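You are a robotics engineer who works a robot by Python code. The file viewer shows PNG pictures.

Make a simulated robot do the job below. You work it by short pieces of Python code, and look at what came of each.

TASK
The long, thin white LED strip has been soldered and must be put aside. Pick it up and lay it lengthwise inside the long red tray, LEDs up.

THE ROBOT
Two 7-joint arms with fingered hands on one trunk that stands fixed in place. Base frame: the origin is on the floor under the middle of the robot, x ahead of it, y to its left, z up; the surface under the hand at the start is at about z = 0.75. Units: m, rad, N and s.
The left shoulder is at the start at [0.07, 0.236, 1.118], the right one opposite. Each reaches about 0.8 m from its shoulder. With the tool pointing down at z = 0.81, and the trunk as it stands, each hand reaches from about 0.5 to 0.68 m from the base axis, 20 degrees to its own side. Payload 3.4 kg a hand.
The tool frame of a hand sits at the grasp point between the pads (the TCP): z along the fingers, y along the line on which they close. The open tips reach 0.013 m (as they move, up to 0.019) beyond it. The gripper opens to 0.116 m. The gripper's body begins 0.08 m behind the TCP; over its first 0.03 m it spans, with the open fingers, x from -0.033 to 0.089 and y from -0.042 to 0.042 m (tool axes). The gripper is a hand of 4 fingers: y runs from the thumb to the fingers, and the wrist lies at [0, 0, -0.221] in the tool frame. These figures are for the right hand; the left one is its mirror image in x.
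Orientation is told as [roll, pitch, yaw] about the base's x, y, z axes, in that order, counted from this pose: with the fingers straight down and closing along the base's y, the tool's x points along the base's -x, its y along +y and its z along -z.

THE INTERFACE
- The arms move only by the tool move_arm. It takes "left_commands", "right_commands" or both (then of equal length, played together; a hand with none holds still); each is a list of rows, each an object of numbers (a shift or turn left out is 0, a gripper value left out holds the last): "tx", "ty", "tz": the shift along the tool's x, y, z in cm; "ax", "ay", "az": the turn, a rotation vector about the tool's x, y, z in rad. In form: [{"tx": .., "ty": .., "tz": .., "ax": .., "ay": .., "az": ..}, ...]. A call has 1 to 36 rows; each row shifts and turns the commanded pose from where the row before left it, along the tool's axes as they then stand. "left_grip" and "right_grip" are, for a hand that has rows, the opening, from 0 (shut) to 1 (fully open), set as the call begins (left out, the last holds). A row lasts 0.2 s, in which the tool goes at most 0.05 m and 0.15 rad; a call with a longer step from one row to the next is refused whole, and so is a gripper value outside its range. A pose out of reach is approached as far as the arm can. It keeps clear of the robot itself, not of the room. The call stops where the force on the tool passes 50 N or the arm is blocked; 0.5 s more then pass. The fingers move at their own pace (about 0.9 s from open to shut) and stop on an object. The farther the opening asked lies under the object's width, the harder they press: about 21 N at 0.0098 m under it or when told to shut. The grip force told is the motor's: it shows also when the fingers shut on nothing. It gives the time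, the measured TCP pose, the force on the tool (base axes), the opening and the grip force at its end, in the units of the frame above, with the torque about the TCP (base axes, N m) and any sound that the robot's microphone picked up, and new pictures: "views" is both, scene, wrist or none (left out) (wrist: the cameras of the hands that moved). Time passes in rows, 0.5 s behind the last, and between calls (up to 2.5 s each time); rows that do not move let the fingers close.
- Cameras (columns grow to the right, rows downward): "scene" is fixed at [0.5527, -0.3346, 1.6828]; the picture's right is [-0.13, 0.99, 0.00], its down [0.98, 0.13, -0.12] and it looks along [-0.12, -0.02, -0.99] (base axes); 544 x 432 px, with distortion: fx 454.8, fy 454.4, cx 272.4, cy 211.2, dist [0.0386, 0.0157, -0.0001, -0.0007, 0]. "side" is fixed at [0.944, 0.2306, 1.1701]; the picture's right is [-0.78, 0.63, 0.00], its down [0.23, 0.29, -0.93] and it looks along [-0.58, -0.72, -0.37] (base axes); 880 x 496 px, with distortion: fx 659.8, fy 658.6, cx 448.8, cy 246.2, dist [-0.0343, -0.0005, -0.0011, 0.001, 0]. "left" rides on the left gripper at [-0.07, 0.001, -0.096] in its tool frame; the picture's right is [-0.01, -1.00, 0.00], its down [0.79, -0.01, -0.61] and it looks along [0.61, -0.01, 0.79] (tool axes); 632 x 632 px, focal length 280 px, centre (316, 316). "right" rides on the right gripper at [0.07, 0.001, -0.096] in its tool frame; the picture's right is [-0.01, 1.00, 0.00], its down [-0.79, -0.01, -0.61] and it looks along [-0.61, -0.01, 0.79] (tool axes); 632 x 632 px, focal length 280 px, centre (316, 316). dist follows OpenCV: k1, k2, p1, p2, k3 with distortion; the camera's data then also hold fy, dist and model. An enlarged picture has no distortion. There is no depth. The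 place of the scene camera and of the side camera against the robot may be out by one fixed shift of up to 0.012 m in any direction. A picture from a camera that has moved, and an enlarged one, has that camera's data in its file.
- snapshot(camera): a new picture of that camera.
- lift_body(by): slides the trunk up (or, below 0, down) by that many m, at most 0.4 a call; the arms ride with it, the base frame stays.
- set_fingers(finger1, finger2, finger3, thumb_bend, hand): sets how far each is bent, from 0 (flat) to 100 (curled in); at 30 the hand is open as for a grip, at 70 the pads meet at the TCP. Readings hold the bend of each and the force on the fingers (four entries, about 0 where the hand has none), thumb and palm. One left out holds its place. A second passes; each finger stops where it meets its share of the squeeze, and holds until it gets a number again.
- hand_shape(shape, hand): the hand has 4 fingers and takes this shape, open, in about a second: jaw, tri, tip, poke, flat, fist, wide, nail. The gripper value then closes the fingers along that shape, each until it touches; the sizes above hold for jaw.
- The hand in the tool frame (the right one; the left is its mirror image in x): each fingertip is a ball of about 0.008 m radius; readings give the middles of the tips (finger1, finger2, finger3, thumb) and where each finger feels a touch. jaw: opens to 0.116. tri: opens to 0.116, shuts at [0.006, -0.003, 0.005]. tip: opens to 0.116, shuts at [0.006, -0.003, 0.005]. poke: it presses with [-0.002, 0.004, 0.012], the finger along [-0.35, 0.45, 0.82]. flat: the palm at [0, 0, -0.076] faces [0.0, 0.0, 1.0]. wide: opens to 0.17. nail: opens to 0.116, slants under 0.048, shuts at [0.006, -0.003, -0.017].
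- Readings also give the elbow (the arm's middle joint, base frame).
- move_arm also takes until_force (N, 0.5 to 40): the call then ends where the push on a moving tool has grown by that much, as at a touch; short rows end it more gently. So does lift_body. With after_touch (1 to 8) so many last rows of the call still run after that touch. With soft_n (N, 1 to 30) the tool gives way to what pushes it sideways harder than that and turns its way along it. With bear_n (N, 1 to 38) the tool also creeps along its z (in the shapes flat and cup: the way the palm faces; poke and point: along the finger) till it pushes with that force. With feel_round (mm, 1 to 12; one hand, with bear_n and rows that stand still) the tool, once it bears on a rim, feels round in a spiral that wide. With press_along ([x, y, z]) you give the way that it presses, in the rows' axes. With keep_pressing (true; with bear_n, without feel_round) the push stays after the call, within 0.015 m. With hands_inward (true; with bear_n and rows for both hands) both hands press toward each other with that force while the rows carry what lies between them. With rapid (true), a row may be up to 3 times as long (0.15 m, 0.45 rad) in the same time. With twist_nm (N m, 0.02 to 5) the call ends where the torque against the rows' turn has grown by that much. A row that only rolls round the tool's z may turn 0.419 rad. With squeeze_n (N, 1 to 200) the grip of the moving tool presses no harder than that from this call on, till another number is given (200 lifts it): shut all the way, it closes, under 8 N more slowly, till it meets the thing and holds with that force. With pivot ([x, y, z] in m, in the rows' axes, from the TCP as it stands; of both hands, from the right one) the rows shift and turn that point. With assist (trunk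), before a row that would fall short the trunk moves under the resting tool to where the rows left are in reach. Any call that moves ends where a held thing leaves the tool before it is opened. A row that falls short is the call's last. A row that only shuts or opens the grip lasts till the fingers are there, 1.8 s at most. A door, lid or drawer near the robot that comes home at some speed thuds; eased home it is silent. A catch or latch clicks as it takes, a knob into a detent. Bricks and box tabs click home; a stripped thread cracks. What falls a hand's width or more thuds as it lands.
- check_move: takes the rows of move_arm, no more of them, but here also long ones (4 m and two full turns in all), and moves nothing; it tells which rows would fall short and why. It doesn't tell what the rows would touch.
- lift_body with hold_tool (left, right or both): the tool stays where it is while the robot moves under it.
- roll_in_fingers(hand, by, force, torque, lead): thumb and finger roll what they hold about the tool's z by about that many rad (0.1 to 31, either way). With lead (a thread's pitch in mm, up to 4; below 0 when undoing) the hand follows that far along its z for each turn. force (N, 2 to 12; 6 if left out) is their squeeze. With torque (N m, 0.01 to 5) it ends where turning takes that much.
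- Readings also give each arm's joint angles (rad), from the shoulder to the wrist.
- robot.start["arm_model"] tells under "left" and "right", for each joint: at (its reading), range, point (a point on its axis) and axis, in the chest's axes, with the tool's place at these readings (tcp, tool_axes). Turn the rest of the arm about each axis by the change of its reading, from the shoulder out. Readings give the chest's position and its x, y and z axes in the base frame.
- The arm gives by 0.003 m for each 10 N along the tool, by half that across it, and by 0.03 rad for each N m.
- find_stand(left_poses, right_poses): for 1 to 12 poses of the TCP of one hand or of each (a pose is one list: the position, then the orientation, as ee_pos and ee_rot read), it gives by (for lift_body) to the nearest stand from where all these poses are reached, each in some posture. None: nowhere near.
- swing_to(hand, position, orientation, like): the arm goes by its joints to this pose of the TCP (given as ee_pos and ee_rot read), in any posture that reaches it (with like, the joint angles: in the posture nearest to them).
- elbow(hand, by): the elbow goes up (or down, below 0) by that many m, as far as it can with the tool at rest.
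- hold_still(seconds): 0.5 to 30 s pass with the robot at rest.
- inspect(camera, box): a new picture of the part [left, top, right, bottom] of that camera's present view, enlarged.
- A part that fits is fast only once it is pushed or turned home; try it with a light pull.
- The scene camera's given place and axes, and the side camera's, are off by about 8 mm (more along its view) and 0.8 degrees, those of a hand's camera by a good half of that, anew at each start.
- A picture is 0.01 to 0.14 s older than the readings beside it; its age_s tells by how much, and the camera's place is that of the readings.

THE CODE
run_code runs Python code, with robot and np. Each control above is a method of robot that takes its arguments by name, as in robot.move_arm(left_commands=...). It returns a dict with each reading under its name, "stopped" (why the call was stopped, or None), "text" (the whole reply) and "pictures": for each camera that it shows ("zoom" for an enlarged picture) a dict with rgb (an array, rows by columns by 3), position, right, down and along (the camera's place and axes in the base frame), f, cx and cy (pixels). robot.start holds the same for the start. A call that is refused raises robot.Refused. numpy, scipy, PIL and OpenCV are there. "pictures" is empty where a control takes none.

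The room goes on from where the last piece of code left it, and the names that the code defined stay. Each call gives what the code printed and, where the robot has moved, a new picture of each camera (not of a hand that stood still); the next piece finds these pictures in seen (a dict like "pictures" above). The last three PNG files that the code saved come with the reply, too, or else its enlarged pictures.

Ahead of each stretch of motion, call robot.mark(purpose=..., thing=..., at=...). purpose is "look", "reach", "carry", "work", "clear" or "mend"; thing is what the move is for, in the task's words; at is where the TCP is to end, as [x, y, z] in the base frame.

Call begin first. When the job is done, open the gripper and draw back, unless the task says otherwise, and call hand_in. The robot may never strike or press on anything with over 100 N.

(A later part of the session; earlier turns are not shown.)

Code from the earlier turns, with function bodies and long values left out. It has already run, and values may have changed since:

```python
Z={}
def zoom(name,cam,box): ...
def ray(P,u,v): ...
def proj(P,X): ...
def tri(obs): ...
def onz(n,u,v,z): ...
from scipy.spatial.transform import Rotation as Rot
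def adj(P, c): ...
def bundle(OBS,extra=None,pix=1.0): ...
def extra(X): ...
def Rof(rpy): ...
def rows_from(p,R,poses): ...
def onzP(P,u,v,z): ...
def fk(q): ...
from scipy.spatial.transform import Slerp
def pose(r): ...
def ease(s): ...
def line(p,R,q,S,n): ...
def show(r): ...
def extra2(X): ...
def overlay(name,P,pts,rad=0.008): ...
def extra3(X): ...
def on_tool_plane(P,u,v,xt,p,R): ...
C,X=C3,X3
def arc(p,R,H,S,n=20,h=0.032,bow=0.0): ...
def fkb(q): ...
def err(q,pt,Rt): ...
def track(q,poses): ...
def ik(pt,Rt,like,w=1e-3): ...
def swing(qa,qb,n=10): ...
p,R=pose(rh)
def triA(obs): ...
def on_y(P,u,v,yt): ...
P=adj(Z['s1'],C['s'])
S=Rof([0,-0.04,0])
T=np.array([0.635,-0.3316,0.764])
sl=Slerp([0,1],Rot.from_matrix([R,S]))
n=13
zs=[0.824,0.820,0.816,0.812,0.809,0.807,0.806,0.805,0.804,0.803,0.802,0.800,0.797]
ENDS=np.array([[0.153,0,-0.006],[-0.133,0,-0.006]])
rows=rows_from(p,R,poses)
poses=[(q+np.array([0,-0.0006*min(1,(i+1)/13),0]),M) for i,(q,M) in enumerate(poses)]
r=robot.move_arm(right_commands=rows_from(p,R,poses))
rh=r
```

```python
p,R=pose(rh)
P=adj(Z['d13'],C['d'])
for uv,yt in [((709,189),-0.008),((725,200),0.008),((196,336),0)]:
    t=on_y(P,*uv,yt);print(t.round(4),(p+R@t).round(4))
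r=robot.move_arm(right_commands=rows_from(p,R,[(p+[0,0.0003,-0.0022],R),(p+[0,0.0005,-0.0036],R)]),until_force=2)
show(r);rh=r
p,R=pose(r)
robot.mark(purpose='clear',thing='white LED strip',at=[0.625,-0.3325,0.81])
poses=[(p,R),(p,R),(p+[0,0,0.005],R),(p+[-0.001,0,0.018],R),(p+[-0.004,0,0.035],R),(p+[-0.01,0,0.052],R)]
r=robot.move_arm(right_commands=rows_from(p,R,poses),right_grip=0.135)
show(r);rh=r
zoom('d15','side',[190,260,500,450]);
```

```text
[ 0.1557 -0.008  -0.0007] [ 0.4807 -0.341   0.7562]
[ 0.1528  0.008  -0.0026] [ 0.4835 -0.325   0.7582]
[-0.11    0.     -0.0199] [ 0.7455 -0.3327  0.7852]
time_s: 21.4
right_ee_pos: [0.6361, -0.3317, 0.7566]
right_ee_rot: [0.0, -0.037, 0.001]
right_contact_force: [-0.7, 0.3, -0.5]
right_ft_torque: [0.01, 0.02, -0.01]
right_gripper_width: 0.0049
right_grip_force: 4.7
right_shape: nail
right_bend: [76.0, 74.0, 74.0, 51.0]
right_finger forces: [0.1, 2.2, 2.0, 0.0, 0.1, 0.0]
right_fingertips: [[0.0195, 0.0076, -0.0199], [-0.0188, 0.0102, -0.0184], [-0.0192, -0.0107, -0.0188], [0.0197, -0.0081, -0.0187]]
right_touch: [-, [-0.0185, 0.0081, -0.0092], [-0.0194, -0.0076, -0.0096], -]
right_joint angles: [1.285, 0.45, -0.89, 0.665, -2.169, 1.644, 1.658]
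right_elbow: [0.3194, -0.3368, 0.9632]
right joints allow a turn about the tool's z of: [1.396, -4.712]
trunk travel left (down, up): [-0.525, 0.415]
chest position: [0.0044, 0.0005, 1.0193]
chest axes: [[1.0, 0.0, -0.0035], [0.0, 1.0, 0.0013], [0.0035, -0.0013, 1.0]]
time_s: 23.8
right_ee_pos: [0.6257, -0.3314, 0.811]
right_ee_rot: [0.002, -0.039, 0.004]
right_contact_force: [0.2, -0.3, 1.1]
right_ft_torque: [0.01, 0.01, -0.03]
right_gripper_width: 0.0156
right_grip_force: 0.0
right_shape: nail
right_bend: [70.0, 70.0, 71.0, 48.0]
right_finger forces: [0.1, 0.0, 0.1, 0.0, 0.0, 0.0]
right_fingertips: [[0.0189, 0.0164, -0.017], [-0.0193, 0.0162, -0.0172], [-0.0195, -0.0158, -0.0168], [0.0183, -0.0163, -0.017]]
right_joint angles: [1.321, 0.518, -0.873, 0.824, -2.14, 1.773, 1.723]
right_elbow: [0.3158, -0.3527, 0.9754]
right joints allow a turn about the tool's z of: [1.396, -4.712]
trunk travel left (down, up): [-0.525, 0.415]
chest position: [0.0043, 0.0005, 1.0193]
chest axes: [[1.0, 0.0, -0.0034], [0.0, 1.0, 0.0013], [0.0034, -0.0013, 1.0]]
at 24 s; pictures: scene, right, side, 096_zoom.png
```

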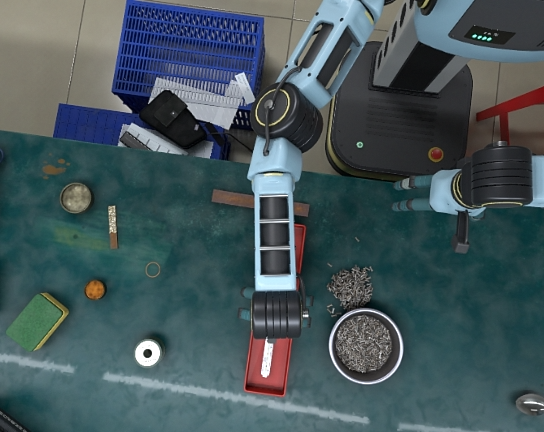

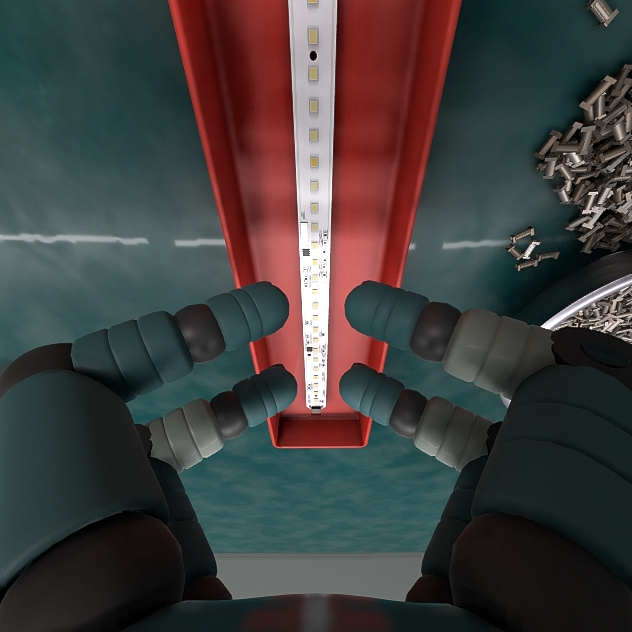

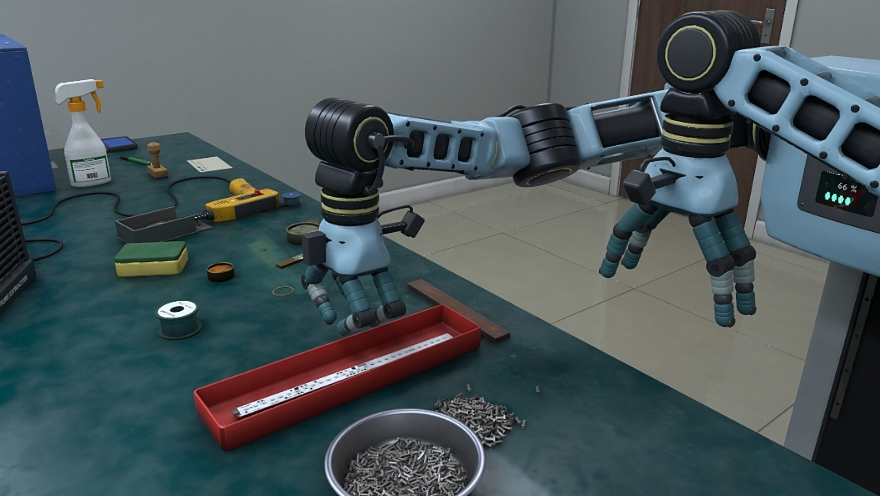

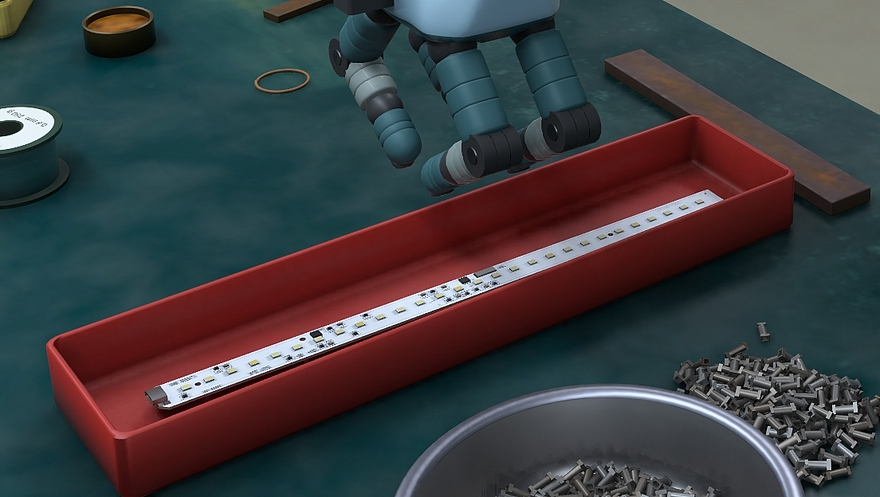

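```python
p,R=pose(rh)
E=[0.52,-0.39,0.885]
robot.mark(purpose='clear',thing='white LED strip',at=E)
poses=[]
n=7
for i in range(1,n+1):
    s=i/n;a=ease(s);b=1-(1-s)**2
    poses.append((p+(E-p)*np.array([a,a,b]),R))
rows=rows_from(p,R,poses)
c=robot.check_move(right_commands=rows)['text'];print(c)
if c.startswith('every row'):
    r=robot.move_arm(right_commands=rows,right_grip=1.0);show(r);rh=r
    zoom('d16','side',[180,290,500,460]);zoom('s4','scene',[170,210,400,405])
```

```text
every row is in reach
right fingertips at the last pose, as now bent (base frame): [[0.5, -0.374, 0.901], [0.538, -0.374, 0.903], [0.538, -0.406, 0.903], [0.5, -0.406, 0.901]]
time_s: 25.7
right_ee_pos: [0.519, -0.3897, 0.8859]
right_ee_rot: [0.002, -0.039, 0.004]
right_contact_force: [0.1, -0.1, 0.2]
right_ft_torque: [0.02, -0.01, 0.0]
right_gripper_width: 0.1154
right_grip_force: 0.1
right_shape: nail
right_bend: [30.0, 30.0, 30.0, 30.0]
right_finger forces: [0.1, 0.0, 0.1, 0.1, 0.0, 0.0]
right_fingertips: [[0.0186, 0.0656, 0.0047], [-0.0194, 0.066, 0.0042], [-0.0194, -0.0665, 0.0035], [0.0184, -0.0662, 0.0042]]
right_joint angles: [1.358, 1.03, -0.981, 1.445, -1.758, 1.918, 1.911]
right_elbow: [0.2315, -0.4585, 1.0]
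right joints allow a turn about the tool's z of: [1.047, -4.887]
trunk travel left (down, up): [-0.525, 0.415]
chest position: [0.0032, -0.0017, 1.0171]
chest axes: [[1.0, 0.0, -0.003], [0.0, 1.0, 0.0017], [0.003, -0.0017, 1.0]]
at 26 s; pictures: scene, right, side, 100_zoom.png, 101_zoom.png
```

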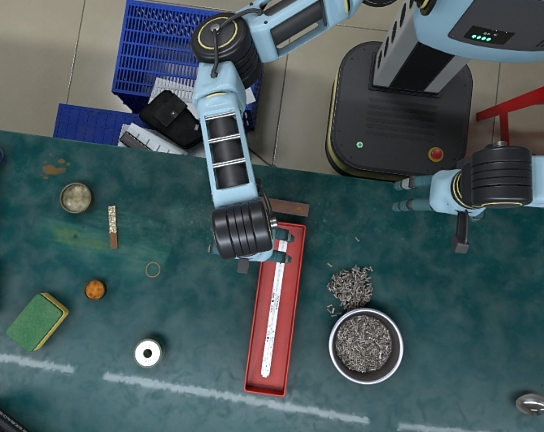

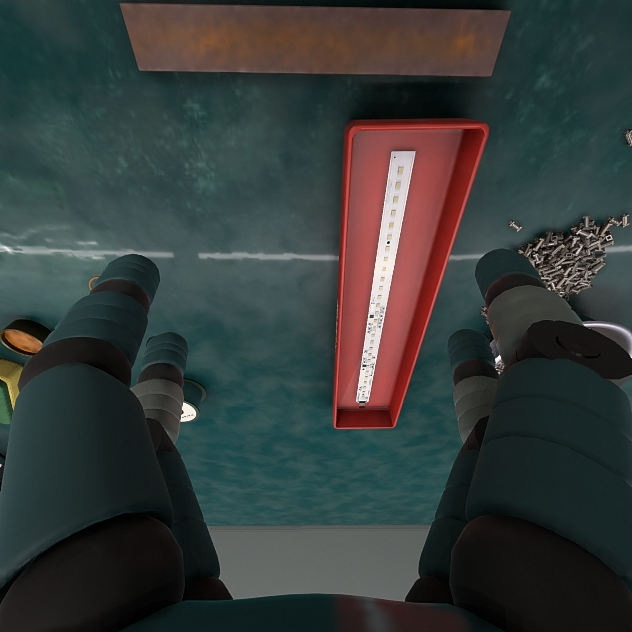

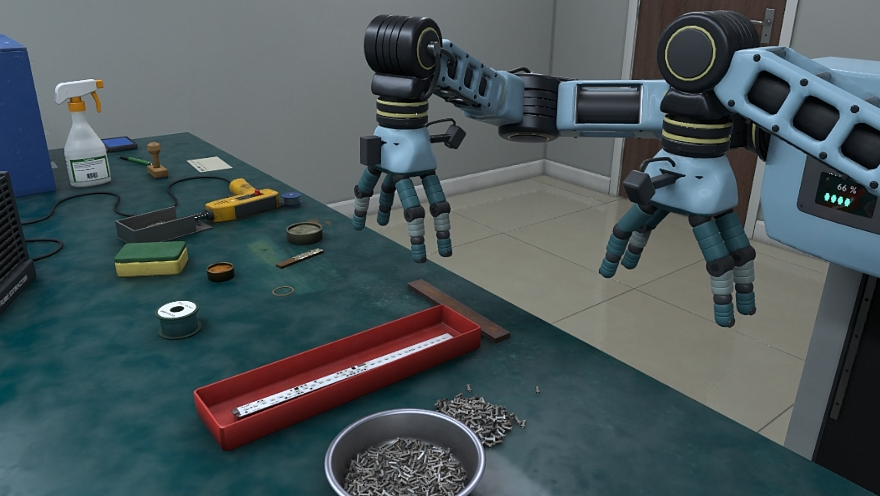

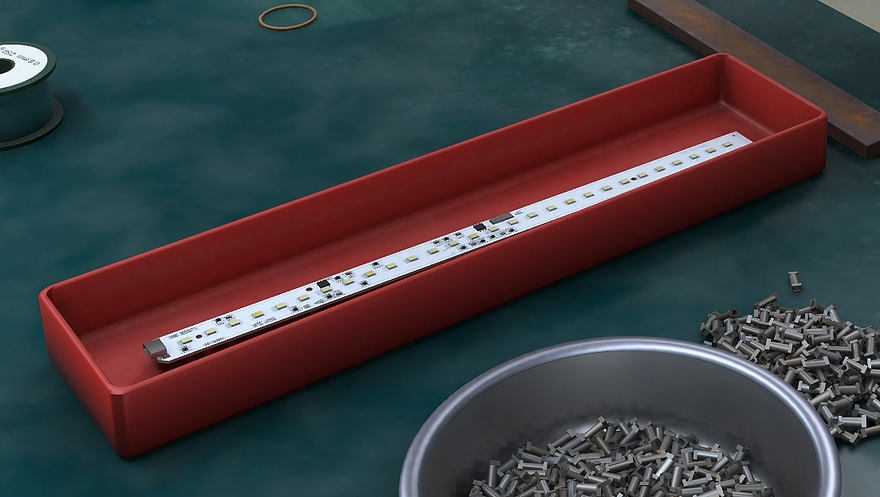

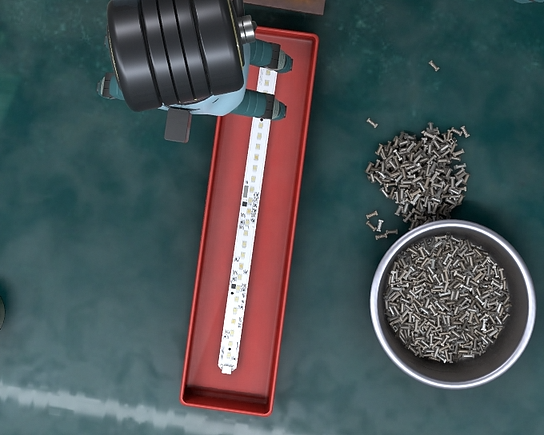

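Request:
hand_in()

```text
Handed in.
```

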